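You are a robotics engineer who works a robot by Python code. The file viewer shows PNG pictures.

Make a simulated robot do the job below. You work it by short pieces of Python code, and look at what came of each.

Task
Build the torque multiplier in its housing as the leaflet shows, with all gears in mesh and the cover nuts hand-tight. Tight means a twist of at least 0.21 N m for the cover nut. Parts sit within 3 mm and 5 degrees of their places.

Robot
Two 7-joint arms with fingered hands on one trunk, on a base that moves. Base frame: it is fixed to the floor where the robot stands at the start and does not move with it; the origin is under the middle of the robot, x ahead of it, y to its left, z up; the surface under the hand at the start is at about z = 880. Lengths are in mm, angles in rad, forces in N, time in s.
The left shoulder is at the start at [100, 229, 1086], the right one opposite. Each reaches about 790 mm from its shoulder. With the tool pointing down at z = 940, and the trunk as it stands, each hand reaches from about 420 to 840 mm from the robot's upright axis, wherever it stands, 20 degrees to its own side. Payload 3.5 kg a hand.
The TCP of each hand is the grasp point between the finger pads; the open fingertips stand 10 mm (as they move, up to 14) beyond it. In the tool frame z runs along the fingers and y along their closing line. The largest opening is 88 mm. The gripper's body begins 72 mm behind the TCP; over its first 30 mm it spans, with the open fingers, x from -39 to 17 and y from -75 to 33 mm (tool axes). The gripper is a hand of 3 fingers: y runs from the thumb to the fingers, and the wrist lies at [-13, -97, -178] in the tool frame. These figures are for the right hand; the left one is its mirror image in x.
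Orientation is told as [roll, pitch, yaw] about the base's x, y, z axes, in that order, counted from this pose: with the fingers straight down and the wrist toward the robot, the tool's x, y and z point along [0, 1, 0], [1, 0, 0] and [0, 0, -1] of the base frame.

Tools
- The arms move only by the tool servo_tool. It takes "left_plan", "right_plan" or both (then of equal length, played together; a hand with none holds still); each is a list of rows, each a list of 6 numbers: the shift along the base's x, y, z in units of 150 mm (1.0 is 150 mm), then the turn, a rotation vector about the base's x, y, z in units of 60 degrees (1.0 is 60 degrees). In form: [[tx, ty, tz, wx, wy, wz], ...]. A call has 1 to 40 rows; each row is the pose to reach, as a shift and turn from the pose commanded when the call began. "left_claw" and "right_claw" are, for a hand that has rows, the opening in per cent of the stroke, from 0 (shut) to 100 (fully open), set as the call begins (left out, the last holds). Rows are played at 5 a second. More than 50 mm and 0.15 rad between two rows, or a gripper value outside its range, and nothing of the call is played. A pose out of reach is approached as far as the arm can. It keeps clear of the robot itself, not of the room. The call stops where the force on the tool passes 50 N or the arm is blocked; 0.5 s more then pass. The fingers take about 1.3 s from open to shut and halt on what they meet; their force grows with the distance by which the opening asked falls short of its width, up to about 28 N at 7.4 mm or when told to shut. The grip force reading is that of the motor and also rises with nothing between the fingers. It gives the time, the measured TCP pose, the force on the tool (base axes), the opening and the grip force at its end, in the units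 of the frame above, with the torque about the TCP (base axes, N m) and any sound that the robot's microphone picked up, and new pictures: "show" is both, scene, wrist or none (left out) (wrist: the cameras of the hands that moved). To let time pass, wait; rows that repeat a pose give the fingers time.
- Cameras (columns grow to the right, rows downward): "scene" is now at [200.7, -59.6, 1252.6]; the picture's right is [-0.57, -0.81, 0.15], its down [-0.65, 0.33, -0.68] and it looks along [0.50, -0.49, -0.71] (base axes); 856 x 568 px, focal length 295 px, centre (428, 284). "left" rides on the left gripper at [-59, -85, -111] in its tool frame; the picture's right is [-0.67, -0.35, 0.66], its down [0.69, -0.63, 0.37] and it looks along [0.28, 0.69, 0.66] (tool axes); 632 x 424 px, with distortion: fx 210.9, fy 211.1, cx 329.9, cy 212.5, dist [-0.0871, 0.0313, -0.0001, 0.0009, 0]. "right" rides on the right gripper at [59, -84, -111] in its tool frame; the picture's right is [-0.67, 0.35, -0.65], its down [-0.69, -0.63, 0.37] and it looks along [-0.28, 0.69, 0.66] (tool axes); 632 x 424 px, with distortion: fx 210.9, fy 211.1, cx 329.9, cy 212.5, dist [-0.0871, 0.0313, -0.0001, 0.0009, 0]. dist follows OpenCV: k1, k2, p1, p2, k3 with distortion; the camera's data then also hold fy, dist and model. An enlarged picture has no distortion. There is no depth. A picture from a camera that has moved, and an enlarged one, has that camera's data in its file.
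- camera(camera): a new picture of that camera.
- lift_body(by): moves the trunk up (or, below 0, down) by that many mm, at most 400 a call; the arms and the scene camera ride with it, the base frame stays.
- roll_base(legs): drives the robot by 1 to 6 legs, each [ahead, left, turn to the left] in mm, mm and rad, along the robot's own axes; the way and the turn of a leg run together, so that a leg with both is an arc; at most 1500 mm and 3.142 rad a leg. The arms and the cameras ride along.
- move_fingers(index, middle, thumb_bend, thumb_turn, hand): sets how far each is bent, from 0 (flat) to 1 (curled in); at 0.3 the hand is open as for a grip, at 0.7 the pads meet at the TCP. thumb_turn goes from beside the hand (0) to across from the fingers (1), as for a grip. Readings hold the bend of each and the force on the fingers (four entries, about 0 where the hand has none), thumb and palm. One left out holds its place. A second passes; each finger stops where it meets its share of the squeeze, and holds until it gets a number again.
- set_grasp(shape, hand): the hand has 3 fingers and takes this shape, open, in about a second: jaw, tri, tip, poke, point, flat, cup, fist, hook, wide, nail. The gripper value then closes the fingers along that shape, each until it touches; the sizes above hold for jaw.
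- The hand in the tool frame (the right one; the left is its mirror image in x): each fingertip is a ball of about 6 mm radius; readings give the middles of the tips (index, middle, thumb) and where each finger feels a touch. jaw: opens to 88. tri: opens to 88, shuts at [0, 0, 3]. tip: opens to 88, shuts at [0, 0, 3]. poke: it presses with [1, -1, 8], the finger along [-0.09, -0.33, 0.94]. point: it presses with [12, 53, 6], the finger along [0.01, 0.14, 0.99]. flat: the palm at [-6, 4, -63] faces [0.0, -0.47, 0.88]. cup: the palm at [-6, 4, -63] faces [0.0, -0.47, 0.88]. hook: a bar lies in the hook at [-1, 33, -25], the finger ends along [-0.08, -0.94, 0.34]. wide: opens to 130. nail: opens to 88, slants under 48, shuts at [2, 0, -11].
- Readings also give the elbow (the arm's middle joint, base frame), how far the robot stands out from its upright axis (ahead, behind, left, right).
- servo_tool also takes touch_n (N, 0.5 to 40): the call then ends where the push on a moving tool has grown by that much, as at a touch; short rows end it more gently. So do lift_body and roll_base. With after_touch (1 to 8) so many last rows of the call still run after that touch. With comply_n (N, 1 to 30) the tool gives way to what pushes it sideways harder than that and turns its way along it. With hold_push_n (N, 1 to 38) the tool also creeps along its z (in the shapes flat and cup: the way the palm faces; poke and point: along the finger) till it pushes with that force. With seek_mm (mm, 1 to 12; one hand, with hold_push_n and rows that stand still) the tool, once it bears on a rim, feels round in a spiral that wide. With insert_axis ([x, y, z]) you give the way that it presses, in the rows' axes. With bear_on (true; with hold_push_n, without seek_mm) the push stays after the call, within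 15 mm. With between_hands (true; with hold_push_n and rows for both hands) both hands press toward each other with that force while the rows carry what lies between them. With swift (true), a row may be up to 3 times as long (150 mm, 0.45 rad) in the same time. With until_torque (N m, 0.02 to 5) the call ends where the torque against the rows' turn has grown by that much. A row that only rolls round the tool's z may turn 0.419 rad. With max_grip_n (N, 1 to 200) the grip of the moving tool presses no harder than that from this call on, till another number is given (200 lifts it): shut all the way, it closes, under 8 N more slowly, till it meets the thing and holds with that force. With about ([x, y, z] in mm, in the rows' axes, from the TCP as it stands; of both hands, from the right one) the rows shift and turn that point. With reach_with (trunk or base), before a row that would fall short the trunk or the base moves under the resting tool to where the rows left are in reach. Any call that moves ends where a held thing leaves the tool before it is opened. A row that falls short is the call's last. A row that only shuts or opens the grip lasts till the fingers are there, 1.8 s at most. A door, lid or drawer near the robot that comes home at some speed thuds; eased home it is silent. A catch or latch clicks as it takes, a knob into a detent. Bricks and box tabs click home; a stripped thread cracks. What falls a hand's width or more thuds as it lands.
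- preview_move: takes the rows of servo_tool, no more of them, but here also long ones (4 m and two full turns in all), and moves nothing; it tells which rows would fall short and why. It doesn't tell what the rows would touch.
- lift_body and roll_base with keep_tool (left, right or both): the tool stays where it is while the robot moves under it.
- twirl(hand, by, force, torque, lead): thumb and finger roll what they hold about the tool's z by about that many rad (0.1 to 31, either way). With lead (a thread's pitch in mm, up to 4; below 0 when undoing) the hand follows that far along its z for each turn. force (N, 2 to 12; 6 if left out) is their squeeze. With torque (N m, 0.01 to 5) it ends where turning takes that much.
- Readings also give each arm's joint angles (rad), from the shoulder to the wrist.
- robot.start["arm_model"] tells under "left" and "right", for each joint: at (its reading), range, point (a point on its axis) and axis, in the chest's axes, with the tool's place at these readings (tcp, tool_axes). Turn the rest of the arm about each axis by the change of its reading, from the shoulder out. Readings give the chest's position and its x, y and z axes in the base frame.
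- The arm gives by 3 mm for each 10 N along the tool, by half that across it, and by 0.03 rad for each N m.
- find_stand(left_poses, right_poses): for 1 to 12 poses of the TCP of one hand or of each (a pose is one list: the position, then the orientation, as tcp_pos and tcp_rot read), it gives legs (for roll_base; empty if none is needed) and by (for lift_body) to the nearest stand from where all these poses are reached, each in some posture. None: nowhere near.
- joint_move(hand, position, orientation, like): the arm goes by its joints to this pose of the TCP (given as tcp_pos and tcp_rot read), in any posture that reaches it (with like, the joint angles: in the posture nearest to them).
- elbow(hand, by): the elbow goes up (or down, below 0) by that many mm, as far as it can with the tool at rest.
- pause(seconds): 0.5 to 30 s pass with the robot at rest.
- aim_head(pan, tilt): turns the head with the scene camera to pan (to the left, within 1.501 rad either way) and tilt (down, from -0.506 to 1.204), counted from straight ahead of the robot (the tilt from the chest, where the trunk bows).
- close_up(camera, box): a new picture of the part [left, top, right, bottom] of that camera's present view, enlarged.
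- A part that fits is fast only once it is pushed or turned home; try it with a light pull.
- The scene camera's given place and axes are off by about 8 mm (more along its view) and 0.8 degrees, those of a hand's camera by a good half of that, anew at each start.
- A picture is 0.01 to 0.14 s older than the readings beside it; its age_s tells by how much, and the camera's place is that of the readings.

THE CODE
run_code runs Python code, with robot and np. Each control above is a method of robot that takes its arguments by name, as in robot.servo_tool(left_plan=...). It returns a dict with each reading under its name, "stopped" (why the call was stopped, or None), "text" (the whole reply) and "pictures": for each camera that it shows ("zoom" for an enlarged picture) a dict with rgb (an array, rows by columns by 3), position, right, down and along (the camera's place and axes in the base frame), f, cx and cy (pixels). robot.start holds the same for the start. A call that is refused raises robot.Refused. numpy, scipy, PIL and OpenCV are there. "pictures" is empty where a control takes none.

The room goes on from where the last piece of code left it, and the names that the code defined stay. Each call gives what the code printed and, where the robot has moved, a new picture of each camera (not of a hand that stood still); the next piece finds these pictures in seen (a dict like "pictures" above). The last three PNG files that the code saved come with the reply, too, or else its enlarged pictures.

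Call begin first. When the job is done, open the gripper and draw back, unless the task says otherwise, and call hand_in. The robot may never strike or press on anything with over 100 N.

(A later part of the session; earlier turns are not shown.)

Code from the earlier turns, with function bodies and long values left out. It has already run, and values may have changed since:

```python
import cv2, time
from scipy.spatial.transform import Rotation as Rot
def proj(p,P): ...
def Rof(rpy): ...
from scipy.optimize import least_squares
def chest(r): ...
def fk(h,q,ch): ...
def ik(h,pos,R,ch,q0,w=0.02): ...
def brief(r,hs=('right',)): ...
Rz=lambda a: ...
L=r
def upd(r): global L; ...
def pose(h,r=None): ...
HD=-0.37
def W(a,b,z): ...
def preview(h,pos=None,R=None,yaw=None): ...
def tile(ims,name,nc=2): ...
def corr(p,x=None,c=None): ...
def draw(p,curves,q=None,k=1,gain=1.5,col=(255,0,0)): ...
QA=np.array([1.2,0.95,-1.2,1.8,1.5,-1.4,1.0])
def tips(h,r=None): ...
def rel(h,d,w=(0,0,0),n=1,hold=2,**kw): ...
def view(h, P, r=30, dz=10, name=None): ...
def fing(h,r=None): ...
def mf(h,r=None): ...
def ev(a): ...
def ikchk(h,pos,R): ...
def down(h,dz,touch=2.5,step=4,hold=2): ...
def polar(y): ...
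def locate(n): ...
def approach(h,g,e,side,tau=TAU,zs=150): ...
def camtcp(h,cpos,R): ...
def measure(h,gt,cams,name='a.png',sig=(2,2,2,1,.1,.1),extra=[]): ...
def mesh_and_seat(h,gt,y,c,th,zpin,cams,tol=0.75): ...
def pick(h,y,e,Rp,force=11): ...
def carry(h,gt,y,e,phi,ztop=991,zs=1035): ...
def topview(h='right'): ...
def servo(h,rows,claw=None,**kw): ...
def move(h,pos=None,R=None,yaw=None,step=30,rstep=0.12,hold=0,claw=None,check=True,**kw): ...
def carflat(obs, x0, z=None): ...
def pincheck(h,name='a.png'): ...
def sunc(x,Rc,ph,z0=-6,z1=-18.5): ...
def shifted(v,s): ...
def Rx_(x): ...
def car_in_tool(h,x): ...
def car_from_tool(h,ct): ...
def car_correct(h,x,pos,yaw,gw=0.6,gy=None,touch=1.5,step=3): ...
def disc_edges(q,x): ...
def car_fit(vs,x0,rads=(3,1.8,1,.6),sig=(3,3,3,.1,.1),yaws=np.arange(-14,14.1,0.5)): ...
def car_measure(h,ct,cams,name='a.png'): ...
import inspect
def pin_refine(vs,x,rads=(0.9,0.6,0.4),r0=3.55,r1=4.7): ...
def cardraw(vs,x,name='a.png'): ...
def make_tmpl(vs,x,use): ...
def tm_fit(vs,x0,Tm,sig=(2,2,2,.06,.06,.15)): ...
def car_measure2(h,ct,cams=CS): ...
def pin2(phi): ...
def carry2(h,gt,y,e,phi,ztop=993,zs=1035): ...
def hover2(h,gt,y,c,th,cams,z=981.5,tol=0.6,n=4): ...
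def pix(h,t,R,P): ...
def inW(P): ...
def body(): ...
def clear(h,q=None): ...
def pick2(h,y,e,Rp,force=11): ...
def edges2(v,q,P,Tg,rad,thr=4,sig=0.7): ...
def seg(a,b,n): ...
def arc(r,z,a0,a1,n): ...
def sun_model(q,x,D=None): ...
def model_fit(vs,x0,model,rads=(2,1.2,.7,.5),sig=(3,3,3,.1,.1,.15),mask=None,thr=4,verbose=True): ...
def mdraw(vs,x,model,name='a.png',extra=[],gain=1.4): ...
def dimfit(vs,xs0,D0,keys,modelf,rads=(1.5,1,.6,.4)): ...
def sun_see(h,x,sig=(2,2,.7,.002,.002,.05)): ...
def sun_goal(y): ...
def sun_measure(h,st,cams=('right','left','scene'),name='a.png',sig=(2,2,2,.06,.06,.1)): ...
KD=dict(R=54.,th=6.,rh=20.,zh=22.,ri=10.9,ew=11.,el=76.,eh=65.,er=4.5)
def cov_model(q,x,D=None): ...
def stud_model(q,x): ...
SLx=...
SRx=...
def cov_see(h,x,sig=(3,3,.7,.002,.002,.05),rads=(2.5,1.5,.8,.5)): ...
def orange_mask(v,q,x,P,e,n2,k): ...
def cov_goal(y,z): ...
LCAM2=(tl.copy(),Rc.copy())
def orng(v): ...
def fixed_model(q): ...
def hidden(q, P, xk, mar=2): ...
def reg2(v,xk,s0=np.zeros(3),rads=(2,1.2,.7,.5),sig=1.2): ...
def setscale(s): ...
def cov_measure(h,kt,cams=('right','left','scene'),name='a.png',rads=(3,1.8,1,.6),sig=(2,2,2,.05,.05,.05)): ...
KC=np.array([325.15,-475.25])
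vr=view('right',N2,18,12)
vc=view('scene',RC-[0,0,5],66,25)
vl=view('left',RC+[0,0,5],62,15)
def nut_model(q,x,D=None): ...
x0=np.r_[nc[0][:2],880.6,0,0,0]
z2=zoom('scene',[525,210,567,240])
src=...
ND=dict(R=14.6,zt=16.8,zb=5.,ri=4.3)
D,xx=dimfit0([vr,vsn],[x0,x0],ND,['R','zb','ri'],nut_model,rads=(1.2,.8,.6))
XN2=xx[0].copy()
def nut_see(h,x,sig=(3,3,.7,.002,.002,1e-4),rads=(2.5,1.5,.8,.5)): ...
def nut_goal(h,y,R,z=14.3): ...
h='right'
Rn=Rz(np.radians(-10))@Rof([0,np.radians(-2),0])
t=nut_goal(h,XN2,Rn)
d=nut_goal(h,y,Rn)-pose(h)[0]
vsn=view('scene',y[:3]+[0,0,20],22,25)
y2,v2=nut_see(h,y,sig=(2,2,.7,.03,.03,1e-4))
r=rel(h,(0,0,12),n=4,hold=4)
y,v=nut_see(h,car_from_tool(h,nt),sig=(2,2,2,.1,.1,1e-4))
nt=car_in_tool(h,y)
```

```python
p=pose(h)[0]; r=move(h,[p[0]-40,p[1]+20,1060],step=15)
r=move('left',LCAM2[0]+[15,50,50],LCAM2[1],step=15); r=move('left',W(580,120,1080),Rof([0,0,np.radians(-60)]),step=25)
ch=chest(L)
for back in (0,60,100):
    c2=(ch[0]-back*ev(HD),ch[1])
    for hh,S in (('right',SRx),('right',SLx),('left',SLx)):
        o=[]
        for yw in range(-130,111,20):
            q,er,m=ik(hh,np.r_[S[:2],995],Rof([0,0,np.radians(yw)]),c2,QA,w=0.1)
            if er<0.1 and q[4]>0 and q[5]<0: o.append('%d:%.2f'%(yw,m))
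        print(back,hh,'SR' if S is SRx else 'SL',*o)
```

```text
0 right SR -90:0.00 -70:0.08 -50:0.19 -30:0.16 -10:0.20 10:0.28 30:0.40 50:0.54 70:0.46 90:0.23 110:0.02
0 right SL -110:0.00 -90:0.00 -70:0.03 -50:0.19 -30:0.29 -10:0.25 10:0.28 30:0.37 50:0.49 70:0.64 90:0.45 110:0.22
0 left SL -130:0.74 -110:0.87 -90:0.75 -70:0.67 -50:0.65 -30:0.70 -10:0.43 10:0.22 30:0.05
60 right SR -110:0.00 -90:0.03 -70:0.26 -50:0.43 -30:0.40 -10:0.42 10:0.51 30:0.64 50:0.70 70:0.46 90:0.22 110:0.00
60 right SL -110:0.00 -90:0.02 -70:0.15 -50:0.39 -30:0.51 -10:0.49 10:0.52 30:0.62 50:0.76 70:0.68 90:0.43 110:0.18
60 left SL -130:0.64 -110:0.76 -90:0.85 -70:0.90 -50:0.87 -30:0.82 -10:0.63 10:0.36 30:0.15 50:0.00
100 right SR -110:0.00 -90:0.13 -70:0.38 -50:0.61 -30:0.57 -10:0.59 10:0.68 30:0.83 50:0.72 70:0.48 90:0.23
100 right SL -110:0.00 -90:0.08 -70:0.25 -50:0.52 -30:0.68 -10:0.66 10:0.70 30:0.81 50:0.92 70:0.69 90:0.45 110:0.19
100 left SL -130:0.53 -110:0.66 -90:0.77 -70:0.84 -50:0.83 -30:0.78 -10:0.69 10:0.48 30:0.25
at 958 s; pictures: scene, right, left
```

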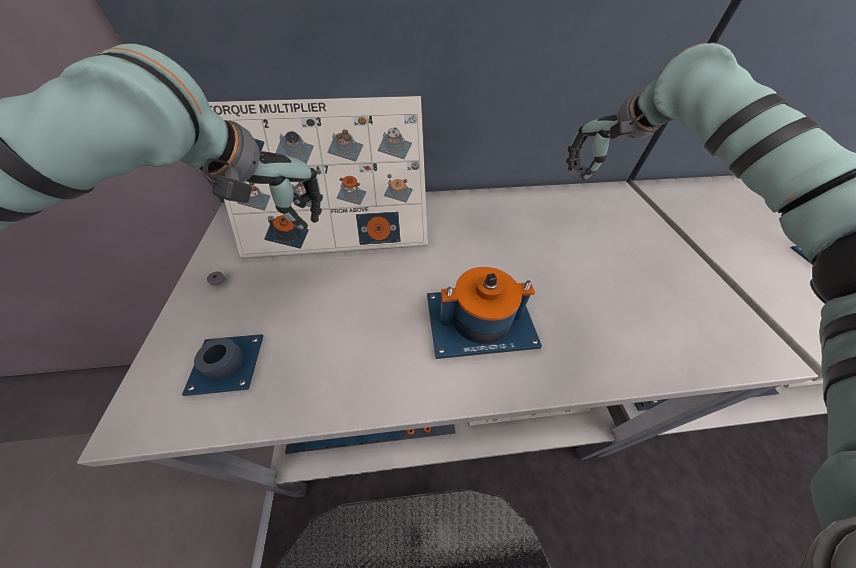

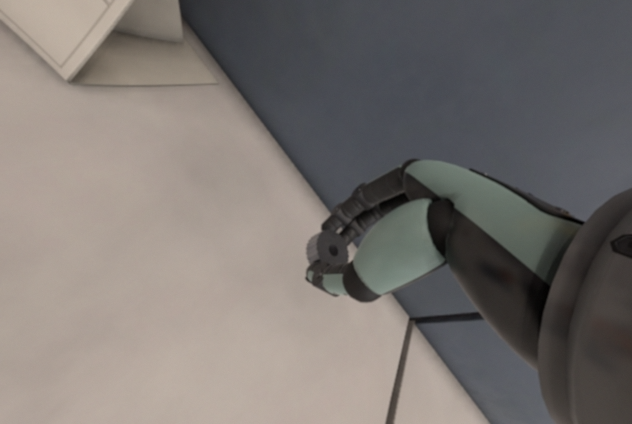

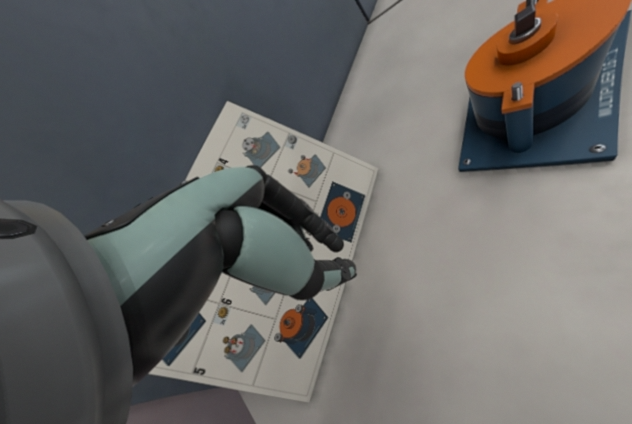

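```python
def stud_vis(q):
    E=[]
    for S in (SLx,SRx):
        P,Tg=stud_model(q,S); k_=P[:,2]>-14.5; E.append((P[k_]+S[:3],Tg[k_]))
    return np.vstack([e_[0] for e_ in E]),np.vstack([e_[1] for e_ in E])
def reg3(v,model,s0=np.zeros(3),rads=(2.5,1.5,.8,.5),sig=1.2,mask=None):
    q0=corr(v); s=np.array(s0,float)
    for rad in rads:
        q=dict(q0,position=q0['position']+s); P,Tg=model(q); e,n2,ok,k=edges2(v,q,P,Tg,rad)
        if mask: ok&=mask(v,q,P,e,n2,k)
        P,e,n2,k=P[ok],e[ok],n2[ok],k[ok]
        def f(s):
            r=((proj(dict(q0,position=q0['position']+s),P)-e)*n2).sum(1)/k/.2; c_=max(1,rad*1.5); return np.r_[np.sign(r)*np.sqrt(np.log1p((r/c_)**2))*c_,(s-s0)/sig]
        s=least_squares(f,s,max_nfev=20).x
    w=dict(v); w['position']=np.array(v['position'])+s; w['shift']=s; w['nreg']=int(ok.sum()); return w
a=reg3(vc,stud_vis,s0=np.array([-.1,-.3,-.2]),sig=.4,rads=(1,.6,.4)); b=reg3(vl,stud_vis,s0=np.array([-1.2,.1,.8]),sig=.6,rads=(1,.6,.4)); print(a['shift'],b['shift'])
XKF=model_fit([a,b],np.r_[KC,967.3,0,0,np.radians(69)],cov_model,rads=(1.5,1,.6),mask=orange_mask)
def fixed3(q):
    P,Tg=cov_model(q,XKF); keep=~((np.abs(np.abs(P[:,0])-KD['eh'])<5)&(np.abs(P[:,1])<5))&(np.hypot(P[:,0],P[:,1])>15); R=Rx_(XKF); P2,T2=stud_vis(q)
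    return np.r_[XKF[:3]+P[keep]@R.T,P2],np.r_[Tg[keep]@R.T,T2]
tile([draw(v,[fixed3(corr(v))[0]],None,k_,1.3,col=(0,255,255)) for v,k_ in ((a,1),(b,1.35))],'b.png')
r=upd(robot.roll_base(legs=[[-55,0,0]])); brief(r,()); body()
h='right'; Rn=Rz(np.radians(50))@Rof([0,np.radians(-2),0]); t=np.r_[SRx[:2],SRx[2]+10]-Rn@nt[0]; print(t)
r=move(h,t+[0,0,45],Rn,step=15,rstep=0.08,hold=1); r=down(h,45); brief(r,(h,)); clear(h)
```

```text
[-0.19 -0.2  -0.  ] [-1.14 -0.06  0.69]
fit [ 325.11 -475.02  968.08] tilt [-0.18 -0.12] yaw 68.8 n [121, 30] res 0.08 mm
t=959 stopped=None 
['trunk travel left (down, up): [-234.0, 221.0]', 'robot x, y, heading: [-85.7, -149.8, -0.374]', 'stands out: [705.0, 254.0, 497.0, 522.0]', 'chest position: [-75.3, -154.5, 1157.2]', 'chest axes: [[0.9224, -0.3634, -0.1309], [0.3666, 0.9304, 0.0005], [0.1216, -0.0485, 0.9914]]']
left [1.478, 1.115, -0.951, 1.897, 1.836, -1.417, 0.873] [array([  77.,  239., 1167.]), array([ 307.,  433., 1194.]), array([ 452.,  193., 1260.])] tcp [ 523.  120. 1081.]
right [1.307, 1.168, -0.787, 1.199, 1.773, -1.363, 0.478] [array([  73., -232., 1165.]), array([ 282., -451., 1169.]), array([ 556., -401., 1240.])] tcp [ 658. -368. 1062.]
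[ 301.04 -536.18 1013.71]
t=966 stopped=None 
 right pos [304.3, -537.5, 1012.2] rot [0.001, -0.033, 0.867] F [-0.1, -0.2, 0.3] M [-0.01, 0.01, 0.0] w 23.9 gf 10.1 right joints allow a turn about the tool's z of: [2.269, -0.873]
 arm axis to work 226 mm, lowest z 1122 elbow [ 253. -474. 1122.] wrist [ 485. -318. 1189.]
at 966 s; pictures: scene, right, left, b.png
```

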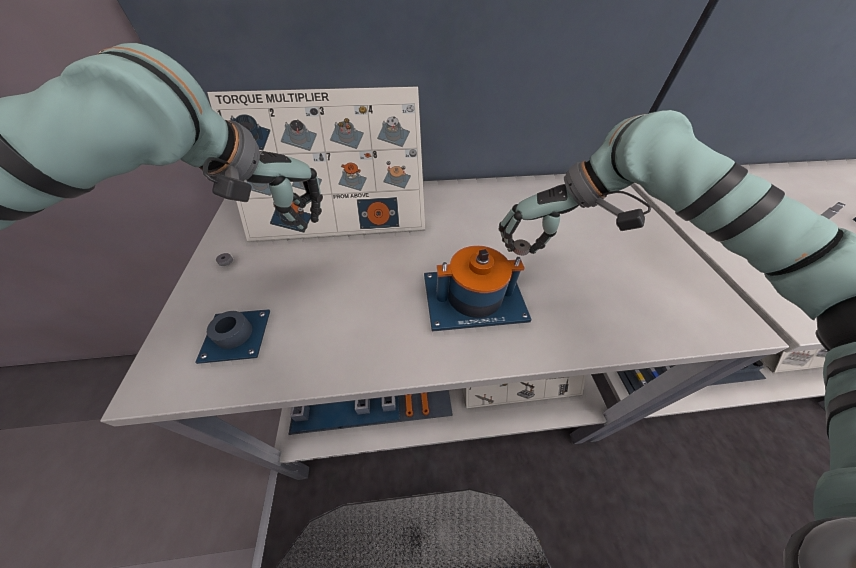

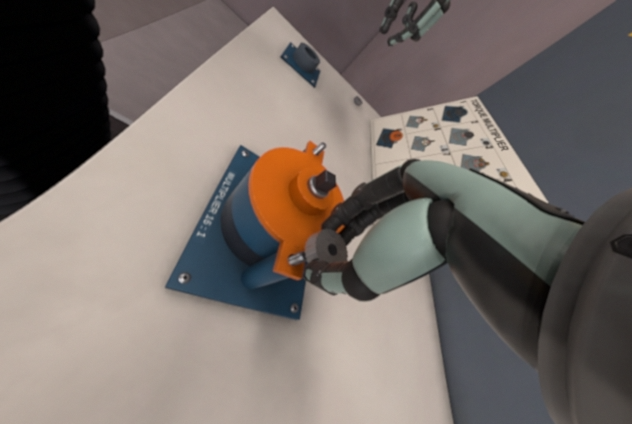

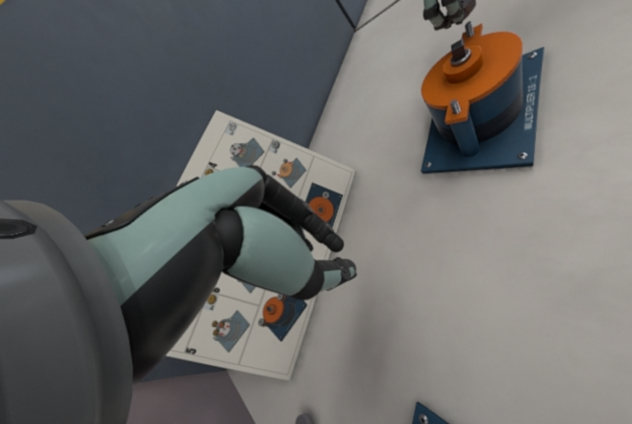

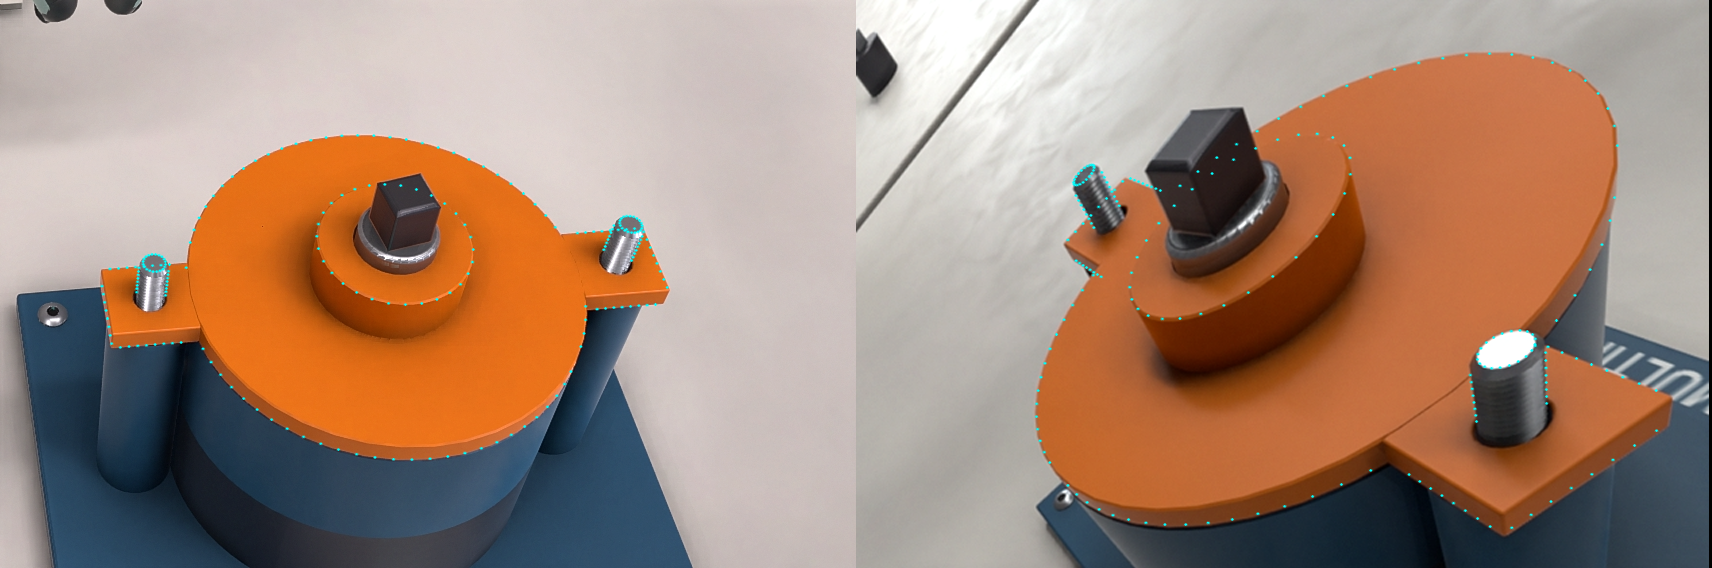

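```python
def fixed4(q):
    P,Tg=fixed3(q); return P,Tg
def nut_hidden(q,P,xn,r=16.5):
    c=q['position']; hid=np.zeros(len(P),bool)
    for z in (3,6,11,17):
        s=(xn[2]+z-c[2])/(P[:,2]-c[2]); X=c+(P-c)*s[:,None]; hid|=(np.hypot(*(X[:,:2]-xn[:2]).T)<(r if z>4 else 11))&(P[:,2]<xn[2]+z)
    return hid
def nut_views(x,S,cams):
    vs=[]; mk=lambda v,q,P,e,n2,k: ~nut_hidden(q,P,x)
    for cn in cams:
        s=reg3(view(cn,np.r_[KC,975],66,12),fixed3,mask=mk,sig=1.5)['shift']
        v=reg3(view(cn,np.r_[S[:2],(x[2]+17+970)/2],20,(x[2]+17-970)/2),fixed3,s0=s,rads=(.8,.5),sig=.25,mask=mk); vs.append(v)
    return vs
def nut_fit(vs,x,name='a.png',sig=(2,2,2,.06,.06,1e-4),rads=(2.5,1.5,.8,.6)):
    y=model_fit(vs,x,nut_model,sig=sig,rads=rads); ims=[]
    for v in vs:
        q=corr(v); kk=1 if v['cam']=='scene' else 1.35; P=fixed3(q)[0]; im=draw(v,[y[:3]+nut_model(q,y)[0]@Rx_(y).T],None,kk,1.3)
        for u_,v_ in proj(q,P[~nut_hidden(q,P,y)])*kk:
            if abs(u_)<3000 and abs(v_)<3000: cv2.circle(im,(int((u_-.5)*16),int((v_-.5)*16)),12,(0,255,255),-1,cv2.LINE_AA,4)
        ims.append(im)
    tile(ims,name); return y
def nut_measure(h,nt,S,cams,**kw):
    x=car_from_tool(h,nt); vs=nut_views(x,S,cams); s=vs[cams.index(h)]['shift']; x[:3]+=s; y=nut_fit(vs,x,**kw); y0=y.copy(); y0[:3]-=s; nt=car_in_tool(h,y0)
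    print('  shifts',*[(v['shift'],v['nreg']) for v in vs],'in hand',nt[0],nt[1][:,2],'| off',y[:3]-S[:3]); nut_measure.vs=vs; return nt,y
cams=['right','scene']; S=SRx
nt,y=nut_measure(h,nt,S,cams)
```

```text
fit [ 305.93 -539.09  998.04] tilt [0.34 0.58] yaw 59.5 n [84, 93] res 0.09 mm
  shifts (array([ 0.91, -0.67, -0.17]), 42) (array([ 0.52, -0.68, -0.3 ]), 131) in hand [-1.16 -0.69 13.97] [-0.01  0.04 -1.  ] | off [ 3.85 -2.28  8.95]
at 966 s; pictures: a.png
```

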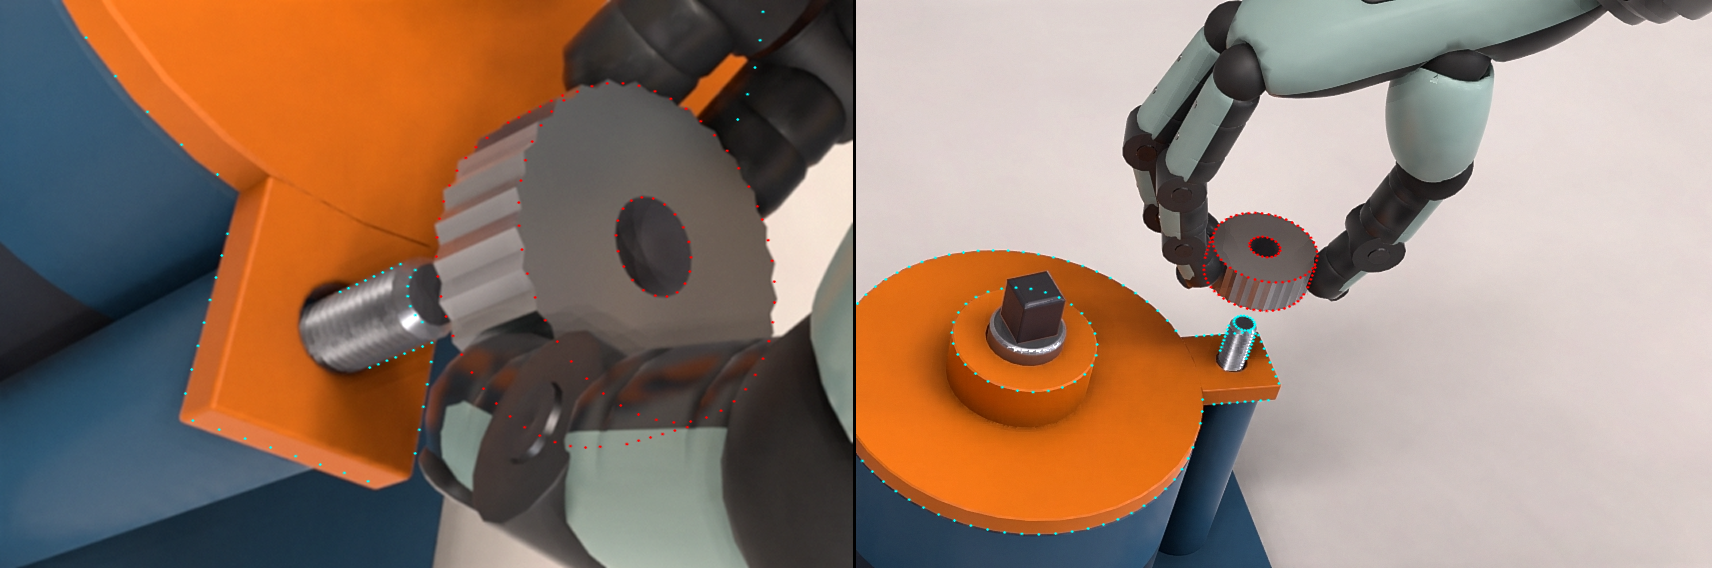

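```python
KD['th']+=0.55; KD['zh']+=0.55; XKF[2]-=0.55
def nut_correct(h,y,pos,g=1.0,gw=0.6,touch=1.5,step=2):
    w=-gw*np.r_[y[3:5],0]; Rw=Rot.from_rotvec(w).as_matrix(); lever=y[:3]-pose(h)[0]; d=(np.array(pos)-y[:3])*[g,g,1]-(Rw@lever-lever)
    n=int(max(1,np.ceil(np.linalg.norm(d)/step))); r=rel(h,d,w,n=n,hold=3,**({'touch_n':touch} if touch else {})); print('correct',d,np.degrees(w),'->',bool(r['stopped']),mf(h)); return r
for i in range(5):
    r=nut_correct(h,y,S[:3]+[0,0,2.5],g=1 if i==0 else .8); nt,y=nut_measure(h,nt,S,cams)
    if np.linalg.norm(y[:2]-S[:2])<0.45 or r['stopped']: break
```

```text
correct [-3.93  2.34 -6.47] [-0.2  -0.35 -0.  ] -> False [ 0.11  0.28 -0.79]
fit [ 300.82 -536.63  991.13] tilt [0.27 0.1 ] yaw 59.7 n [78, 91] res 0.09 mm
  shifts (array([ 1.28,  1.16, -0.31]), 21) (array([-0.22, -0.07,  0.44]), 107) in hand [-1.04 -0.83 13.75] [-0.01  0.03 -1.  ] | off [-1.26  0.17  2.04]
correct [ 0.99 -0.1   0.46] [-0.16 -0.06 -0.  ] -> False [ 0.06 -0.15 -0.69]
fit [ 301.18 -536.45  992.59] tilt [0.17 0.21] yaw 59.7 n [76, 88] res 0.09 mm
  shifts (array([ 0.12,  0.47, -0.19]), 24) (array([-0.12, -0.  ,  0.4 ]), 109) in hand [-0.69 -1.03 13.8 ] [-0.01  0.04 -1.  ] | off [-0.9   0.35  3.5 ]
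correct [ 0.69 -0.26 -1.  ] [-0.1  -0.13 -0.  ] -> False [ 0.12  0.16 -0.47]
fit [ 301.32 -536.98  991.34] tilt [0.26 0.16] yaw 59.7 n [79, 87] res 0.08 mm
  shifts (array([0.88, 0.59, 0.05]), 21) (array([-0.23, -0.03,  0.43]), 107) in hand [-0.72 -0.94 13.89] [-0.01  0.03 -1.  ] | off [-0.76 -0.18  2.25]
correct [0.59 0.18 0.25] [-0.16 -0.09 -0.  ] -> False [-0.04 -0.26 -0.7 ]
fit [ 302.25 -537.22  991.28] tilt [ 0.   -0.23] yaw 59.7 n [77, 90] res 0.08 mm
  shifts (array([1.74, 0.49, 0.42]), 22) (array([-0.19, -0.01,  0.42]), 105) in hand [-0.72 -0.94 13.93] [-0.01  0.03 -1.  ] | off [ 0.17 -0.41  2.2 ]
at 971 s; pictures: scene, right, a.png
```

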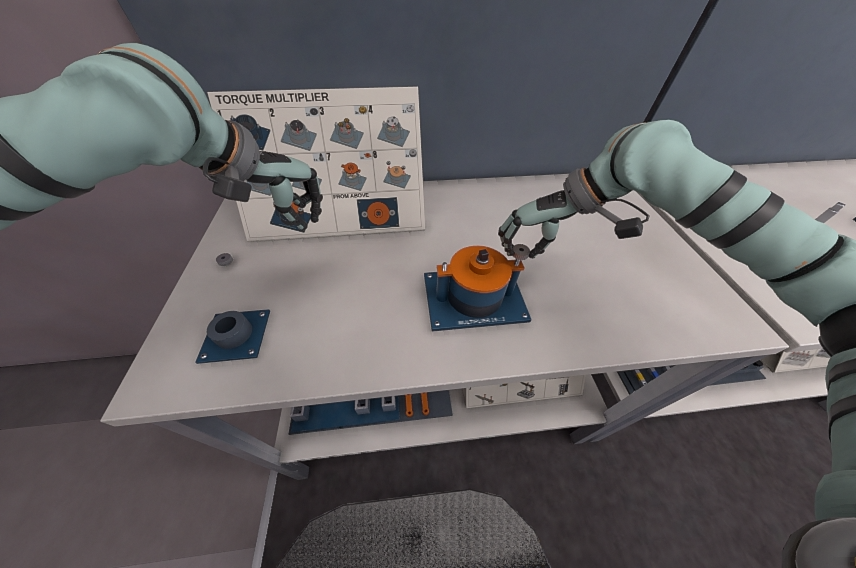

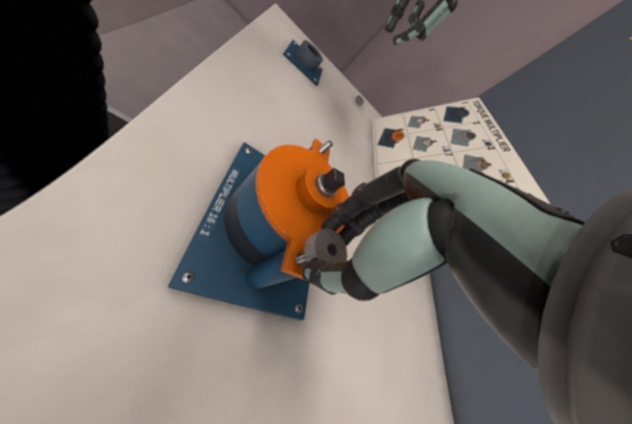

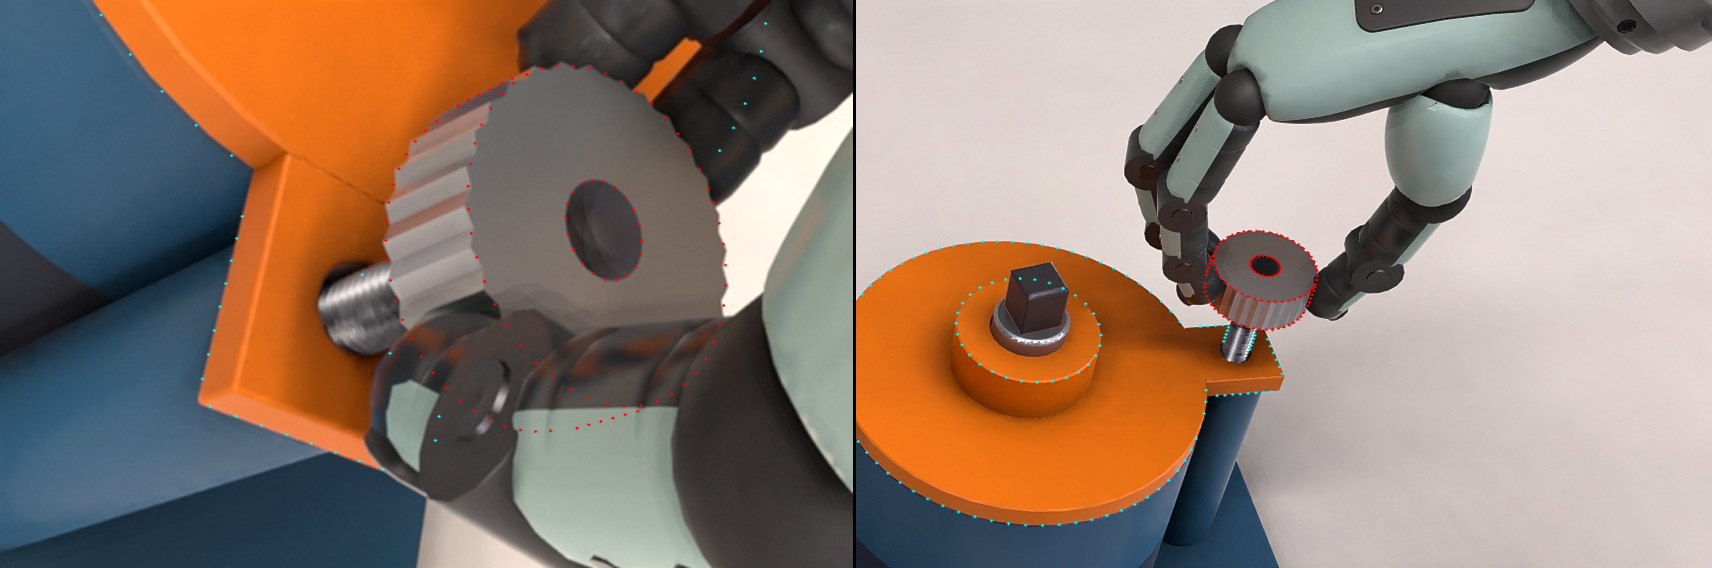

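```python
r=rel(h,(-0.1,0.3,-1),hold=2)
for i in range(12):
    r=rel(h,(0,0,-1.2),hold=3); F=mf(h); print(r[h+'_tcp_pos'],F,r[h+'_moment'],r[h+'_gripper_width'],[l for l in r['text'].split('\n') if 'sound' in l or 'hear' in l])
    if F[2]>1.2 or np.linalg.norm(F[:2])>3: break
nt,y=nut_measure(h,nt,S,cams)
```

```text
[300.2, -534.5, 1002.5] [ 0.03  0.07 -0.38] [-0.03, 0.02, 0.01] 23.5 []
[300.2, -536.1, 1001.8] [-0.06 -0.17 -0.81] [-0.01, 0.04, 0.01] 23.5 []
[299.0, -536.6, 998.6] [-0.18 -0.04 -0.64] [0.01, -0.03, 0.0] 23.5 []
[299.7, -535.5, 999.4] [ 0.12 -0.06 -0.73] [0.01, 0.01, -0.01] 23.5 []
[299.9, -534.1, 997.8] [-0.07 -0.21 -0.36] [0.03, 0.0, -0.04] 23.5 []
[300.9, -534.3, 996.1] [-0.98 -1.03 -0.02] [0.03, 0.03, -0.01] 22.8 []
[300.7, -536.6, 996.7] [-0.7   0.23 -0.42] [0.0, 0.01, 0.01] 22.7 []
[300.3, -535.2, 993.4] [-1.02 -0.13 -1.01] [-0.01, 0.01, -0.02] 22.7 []
[300.9, -536.1, 991.4] [-1.9  -0.88 -1.24] [0.0, 0.02, 0.0] 22.5 []
[300.9, -536.3, 991.0] [-0.66  0.54  0.34] [0.06, 0.03, 0.02] 22.6 []
[300.9, -536.3, 991.0] [-0.87  0.33  0.86] [0.03, 0.02, 0.01] 22.7 []
[301.8, -536.1, 991.5] [-1.25 -1.14  3.18] [-0.01, 0.0, 0.02] 22.8 []
fit [ 301.92 -536.59  978.14] tilt [ 0.24 -0.09] yaw 59.7 n [77, 95] res 0.08 mm
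  shifts (array([-0.42,  0.36,  0.55]), 22) (array([-0.24,  0.01,  0.53]), 88) in hand [-0.75 -0.8  13.9 ] [-0.02  0.03 -1.  ] | off [ -0.16   0.21 -10.95]
at 983 s; pictures: scene, right, a.png
```

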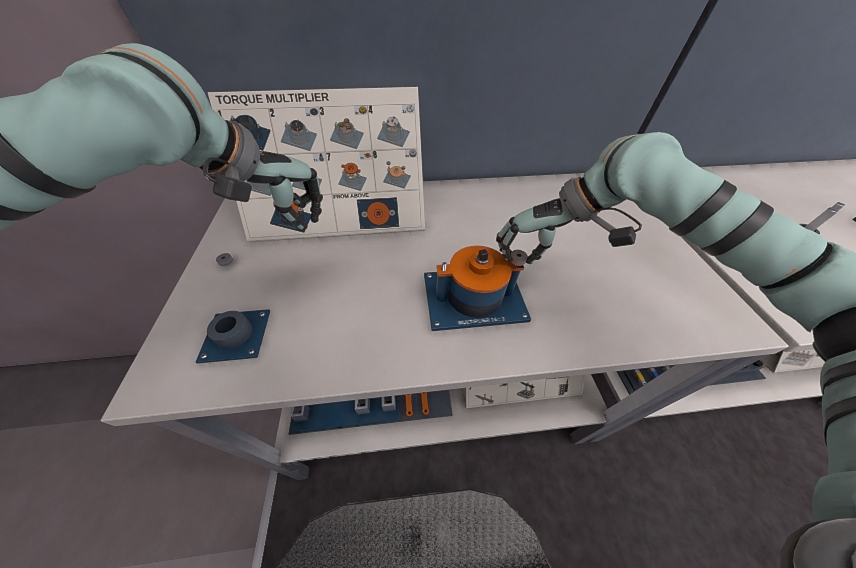

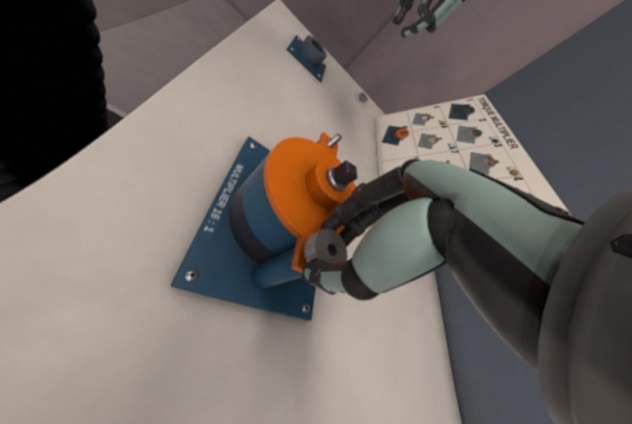

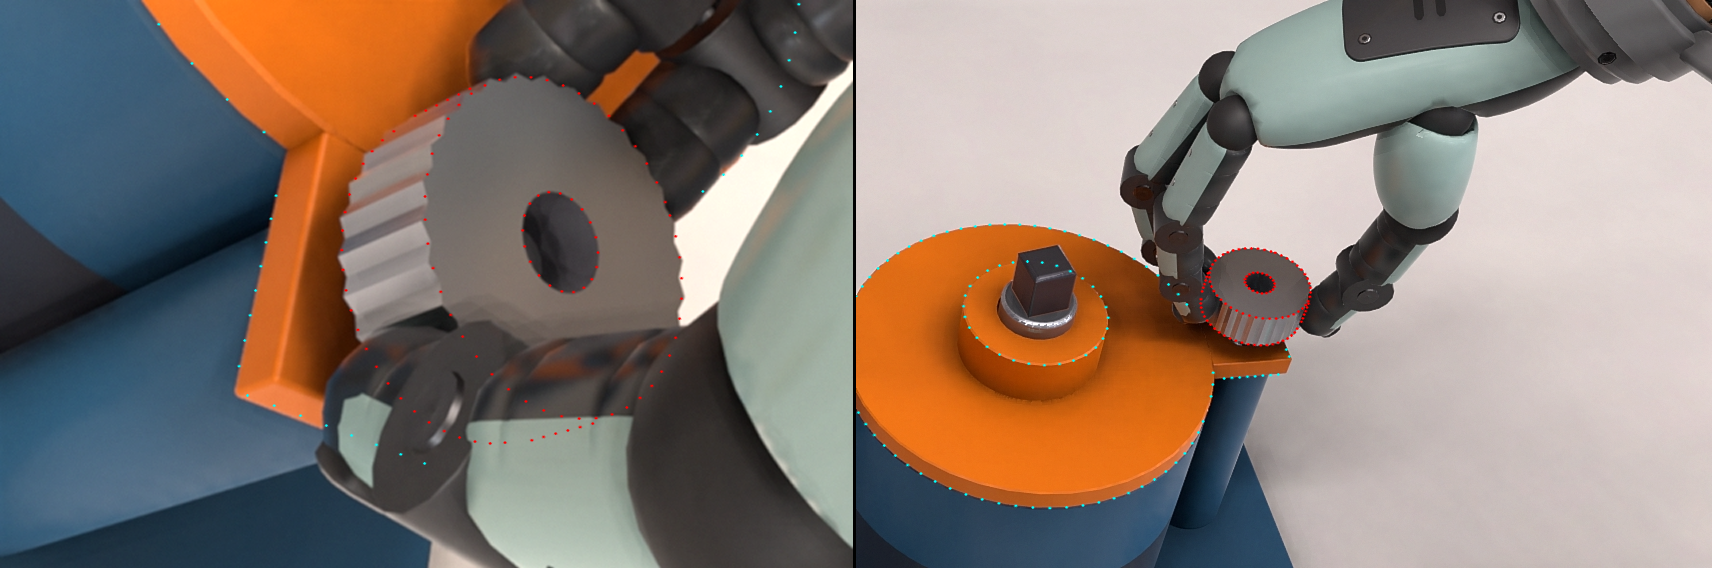

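```python
def turn(h,ang,dz=0,about=None,step=0.14,hold=2,**kw):
    n=int(np.ceil(abs(ang)/step)); ab={} if about is None else {'about':[float(a) for a in about]}
    return rel(h,(0,0,dz),(0,0,ang),n=n,hold=hold,**ab,**kw)
def yawof(h): R=pose(h)[1]; return np.degrees(np.arctan2(R[1,1],R[0,1]))
def extra(r):
    known=('clock','left_','right_','trunk','robot x','stands','chest','head pan','left joints','right joints'); return [l for l in r['text'].split('\n') if not l.startswith(known)]
print(preview(h,pose(h)[0],Rz(np.radians(-100))@pose(h)[1])[:60])
r=rel(h,(-0.3,-0.25,0.2),hold=2); print(mf(h))
for i in range(2):
    ab=pose(h)[1]@nt[0]; r=turn(h,np.radians(-50),-0.2,ab,until_torque=0.15,hold=3); print('yaw %.0f'%yawof(h),r[h+'_tcp_pos'],mf(h),r[h+'_moment'],r[h+'_finger forces'],extra(r))
    if r['stopped']: break
nt,y=nut_measure(h,nt,S,cams); clear(h)
```

```text
every row is in reach
right fingertips at the last pose, as 
[-1.33  0.15  1.61]
yaw -0 [302.0, -534.2, 990.4] [0.49 2.06 2.04] [0.02, -0.01, 0.05] [6.4, 3.8, 0.1, 0.0, 8.5, 0.0] []
yaw -50 [302.5, -535.4, 990.6] [3.38 0.53 1.36] [0.0, 0.01, 0.03] [6.9, 3.6, 0.0, 0.0, 7.9, 0.0] []
fit [ 301.81 -536.68  977.68] tilt [0.16 0.2 ] yaw -40.0 n [81, 65] res 0.10 mm
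  shifts (array([-0.8 , -0.96,  0.06]), 12) (array([-0.23, -0.03,  0.56]), 88) in hand [ 0.11 -0.2  12.98] [-0.02  0.04 -1.  ] | off [ -0.27   0.13 -11.41]
 arm axis to work 186 mm, lowest z 1160 elbow [ 296. -438. 1160.] wrist [ 408. -174. 1167.]
at 988 s; pictures: scene, right, a.png
```

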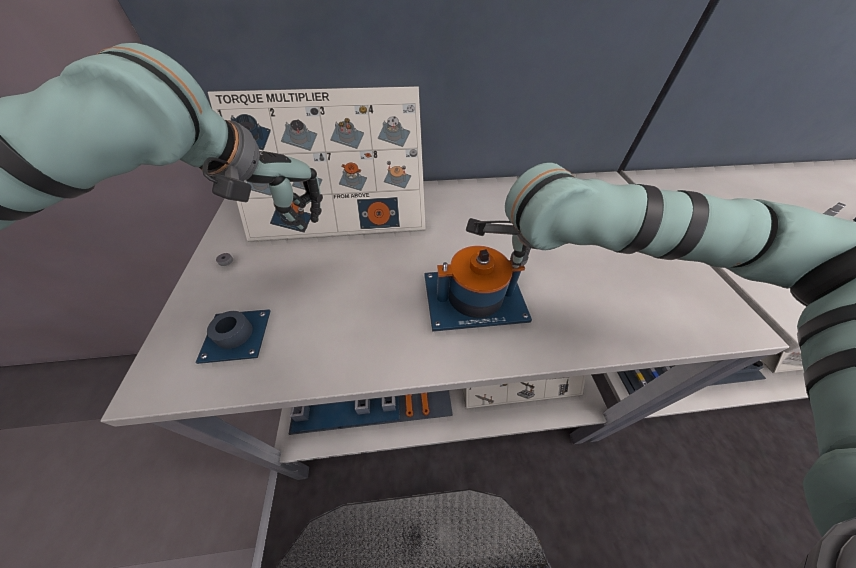

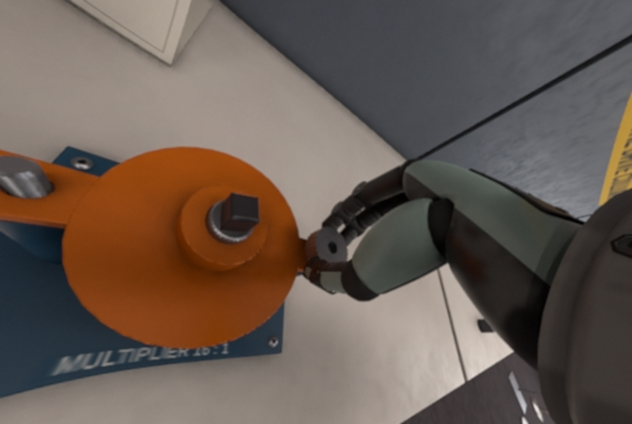

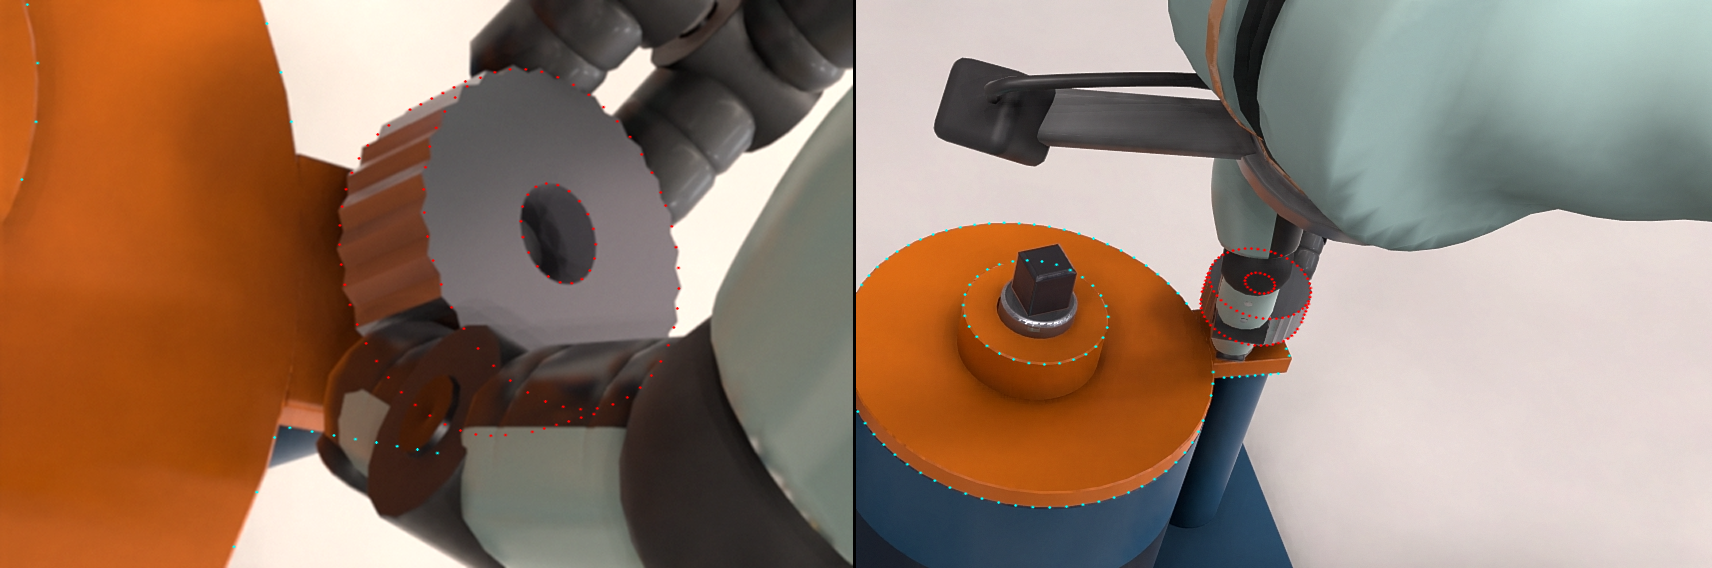

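```python
ABT=np.array([-1.0,-0.6,0])
def stroke(h,ang=np.radians(100),dz=-0.37,grip=10,ut=0.13):
    sg=np.array([1,1,1]) if h=='right' else np.array([-1,1,1])
    r=servo(h,[[0]*6]*4,claw=41); ff=r[h+'_finger forces']; assert max(ff)<1.5,ff
    r=turn(h,ang,0,pose(h)[1]@(ABT*sg),step=0.2,hold=1); assert not r['stopped'],r['stopped']; ff=r[h+'_finger forces']; assert max(ff)<1.5,ff
    r=servo(h,[[0]*6]*6,claw=0,max_grip_n=grip); F0=mf(h); g0=r[h+'_gripper_force']
    r=turn(h,-ang,dz,pose(h)[1]@(ABT*sg),step=0.14,hold=3,until_torque=ut)
    print('t %.0f yaw %.0f'%(r['clock'],yawof(h)),r[h+'_tcp_pos'],'F0',F0,'g',g0,'F',mf(h),'M',r[h+'_moment'],r[h+'_finger forces'][:2],r[h+'_gripper_width'],extra(r)); return r
for i in range(4):
    r=stroke(h)
    if r['stopped']: break
nt,y=nut_measure(h,nt,S,cams)
```

```text
t 998 yaw -50 [304.1, -535.7, 990.1] F0 [0.01 0.48 0.15] g 7.3 F [ 5.5  -0.25  0.25] M [0.01, 0.01, 0.03] [7.9, 5.1] 22.7 []
t 1008 yaw -50 [305.0, -534.4, 989.8] F0 [-0.04  0.51  0.04] g 9.7 F [ 3.21  0.15 -0.35] M [0.01, -0.01, 0.06] [7.4, 4.7] 21.8 []
t 1018 yaw -50 [303.8, -535.3, 988.6] F0 [-0.26  0.11 -0.01] g 10.0 F [ 3.2  -0.26 -0.06] M [-0.01, -0.05, 0.05] [7.8, 4.8] 21.1 []
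t 1028 yaw -50 [303.5, -535.6, 988.1] F0 [-0.26 -0.21 -0.04] g 7.1 F [1.96 3.87 0.13] M [0.0, 0.01, 0.02] [6.0, 2.9] 24.0 []
fit [ 302.07 -536.88  976.33] tilt [-0.21 -0.36] yaw -40.3 n [76, 63] res 0.08 mm
  shifts (array([-0.13, -0.2 ,  0.17]), 12) (array([-0.31,  0.02,  0.61]), 89) in hand [-1.49 -0.41 11.96] [-0.02  0.03 -1.  ] | off [ -0.01  -0.08 -12.76]
at 1028 s; pictures: scene, a.png
```

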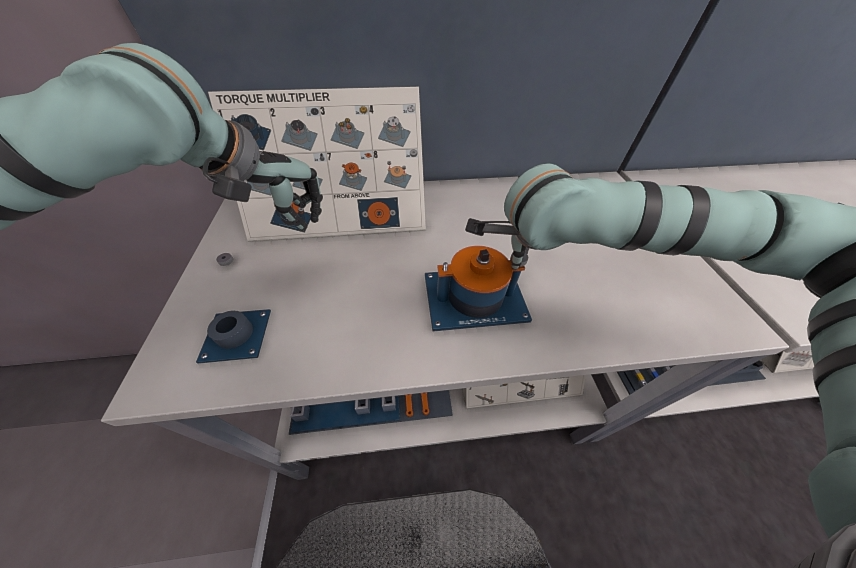

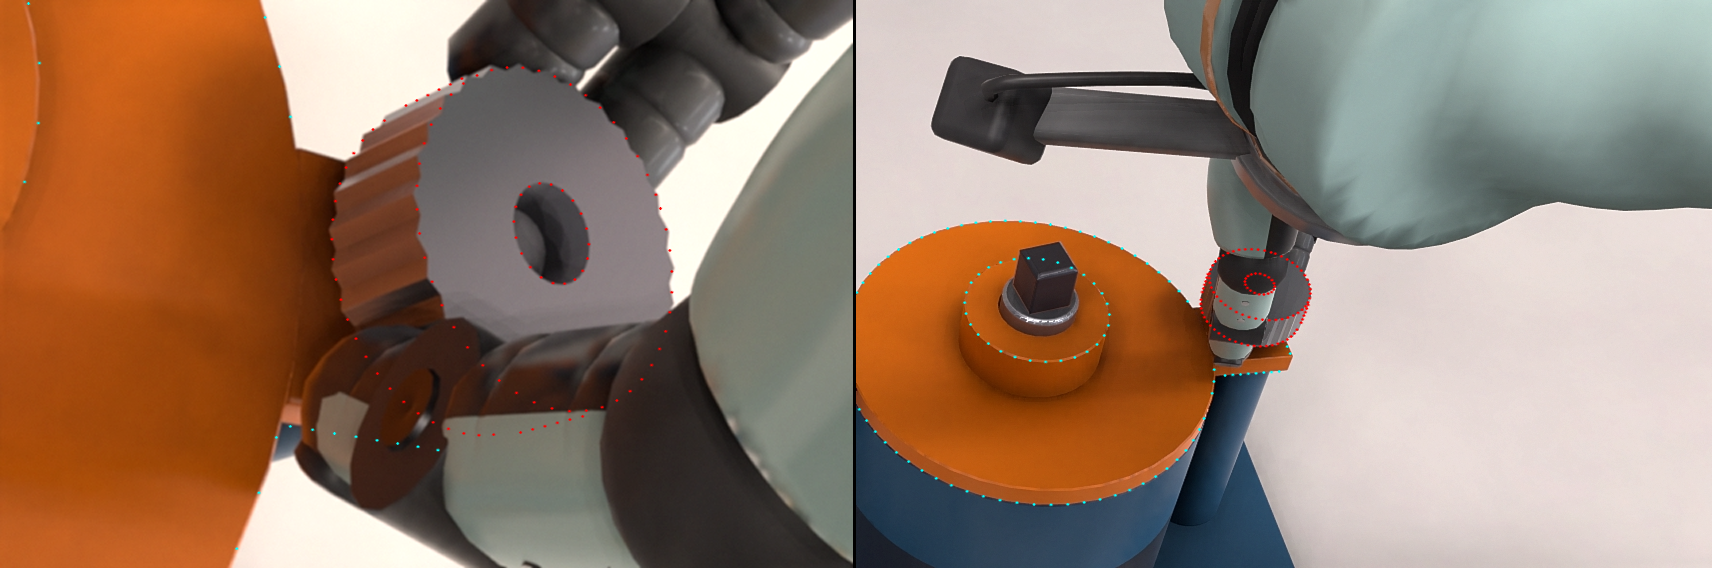

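```python
def stroke(h,ang=np.radians(100),dz=-0.33,grip=10,ut=0.13,comp=(0.7,0.2),up=0):
    sg=np.array([1,1,1]) if h=='right' else np.array([-1,1,1])
    r=servo(h,[[0]*6]*4,claw=41); ff=r[h+'_finger forces']; assert max(ff)<1.5,ff
    r=rel(h,(-comp[0],-comp[1],up),(0,0,ang),n=int(np.ceil(ang/0.2)),hold=1,about=list(map(float,pose(h)[1]@(ABT*sg)))); assert not r['stopped'],r['stopped']; ff=r[h+'_finger forces']; assert max(ff)<1.5,ff
    r=servo(h,[[0]*6]*6,claw=0,max_grip_n=grip); F0=mf(h); g0=r[h+'_gripper_force']; y0=yawof(h)
    r=rel(h,(comp[0],comp[1],dz),(0,0,-ang),n=int(np.ceil(ang/0.14)),hold=3,about=list(map(float,pose(h)[1]@(ABT*sg))),until_torque=ut)
    print('t %.0f yaw %.0f->%.0f'%(r['clock'],y0,yawof(h)),r[h+'_tcp_pos'],'F0',F0,'g',g0,'F',mf(h),'M',r[h+'_moment'],r[h+'_finger forces'][:2],r[h+'_gripper_width'],extra(r)); return r
r=servo(h,[[0]*6]*4,claw=41); r=rel(h,(0.7,0.2,1.2),hold=0)
for i in range(9):
    r=stroke(h)
    if r['stopped']: break
nt,y=nut_measure(h,nt,S,cams)
```

```text
t 1039 yaw 50->-50 [303.1, -535.4, 987.7] F0 [-0.3   0.07  0.17] g 6.9 F [ 0.84 -0.41  0.69] M [0.01, -0.03, 0.02] [4.4, 4.1] 23.0 []
t 1048 yaw 50->-50 [303.3, -535.8, 988.8] F0 [-0.21  0.53  0.04] g 7.2 F [ 1.23  0.36 -0.09] M [-0.06, -0.03, 0.0] [5.8, 4.6] 22.6 []
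t 1057 yaw 50->-50 [303.8, -535.4, 988.1] F0 [-0.64 -0.1  -0.22] g 7.1 F [4.05 1.36 0.36] M [0.01, -0.02, 0.03] [7.6, 4.7] 21.8 []
t 1067 yaw 50->-50 [303.9, -535.7, 987.5] F0 [-0.06  0.42  0.15] g 10.1 F [ 2.39 -0.97  0.11] M [-0.02, -0.01, 0.02] [8.3, 3.9] 22.2 []
t 1076 yaw 50->-50 [303.8, -535.4, 988.1] F0 [-0.2  -0.22  0.08] g 6.7 F [3.02 4.19 0.74] M [0.01, 0.01, 0.04] [6.0, 3.2] 23.5 []
t 1086 yaw 50->-50 [303.3, -535.0, 988.1] F0 [-0.69 -0.64  0.05] g 10.2 F [ 0.56 -0.39  1.88] M [0.02, 0.0, 0.0] [5.7, 4.4] 23.5 []
t 1095 yaw 50->-50 [303.9, -537.6, 986.1] F0 [-0.04  0.5   0.45] g 6.7 F [ 5.15  0.42 -0.32] M [-0.01, -0.03, 0.03] [7.4, 4.7] 22.1 []
t 1105 yaw 50->-50 [304.6, -534.7, 987.2] F0 [-0.34  0.55  0.04] g 6.6 F [4.24 1.28 0.62] M [0.03, -0.03, 0.04] [8.0, 3.1] 23.0 []
t 1115 yaw 50->-50 [305.0, -535.7, 986.9] F0 [-0.19  0.16  0.12] g 10.4 F [ 3.76  1.09 -0.08] M [-0.03, -0.05, -0.01] [7.4, 4.2] 21.4 []
fit [ 301.84 -536.75  973.39] tilt [-0.13  0.28] yaw -40.3 n [77, 63] res 0.10 mm
  shifts (array([-1.79,  0.36, -0.47]), 11) (array([-0.21, -0.09,  0.5 ]), 88) in hand [-1.78 -0.3  13.06] [-0.01  0.04 -1.  ] | off [ -0.24   0.05 -15.7 ]
at 1115 s; pictures: scene, a.png
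```

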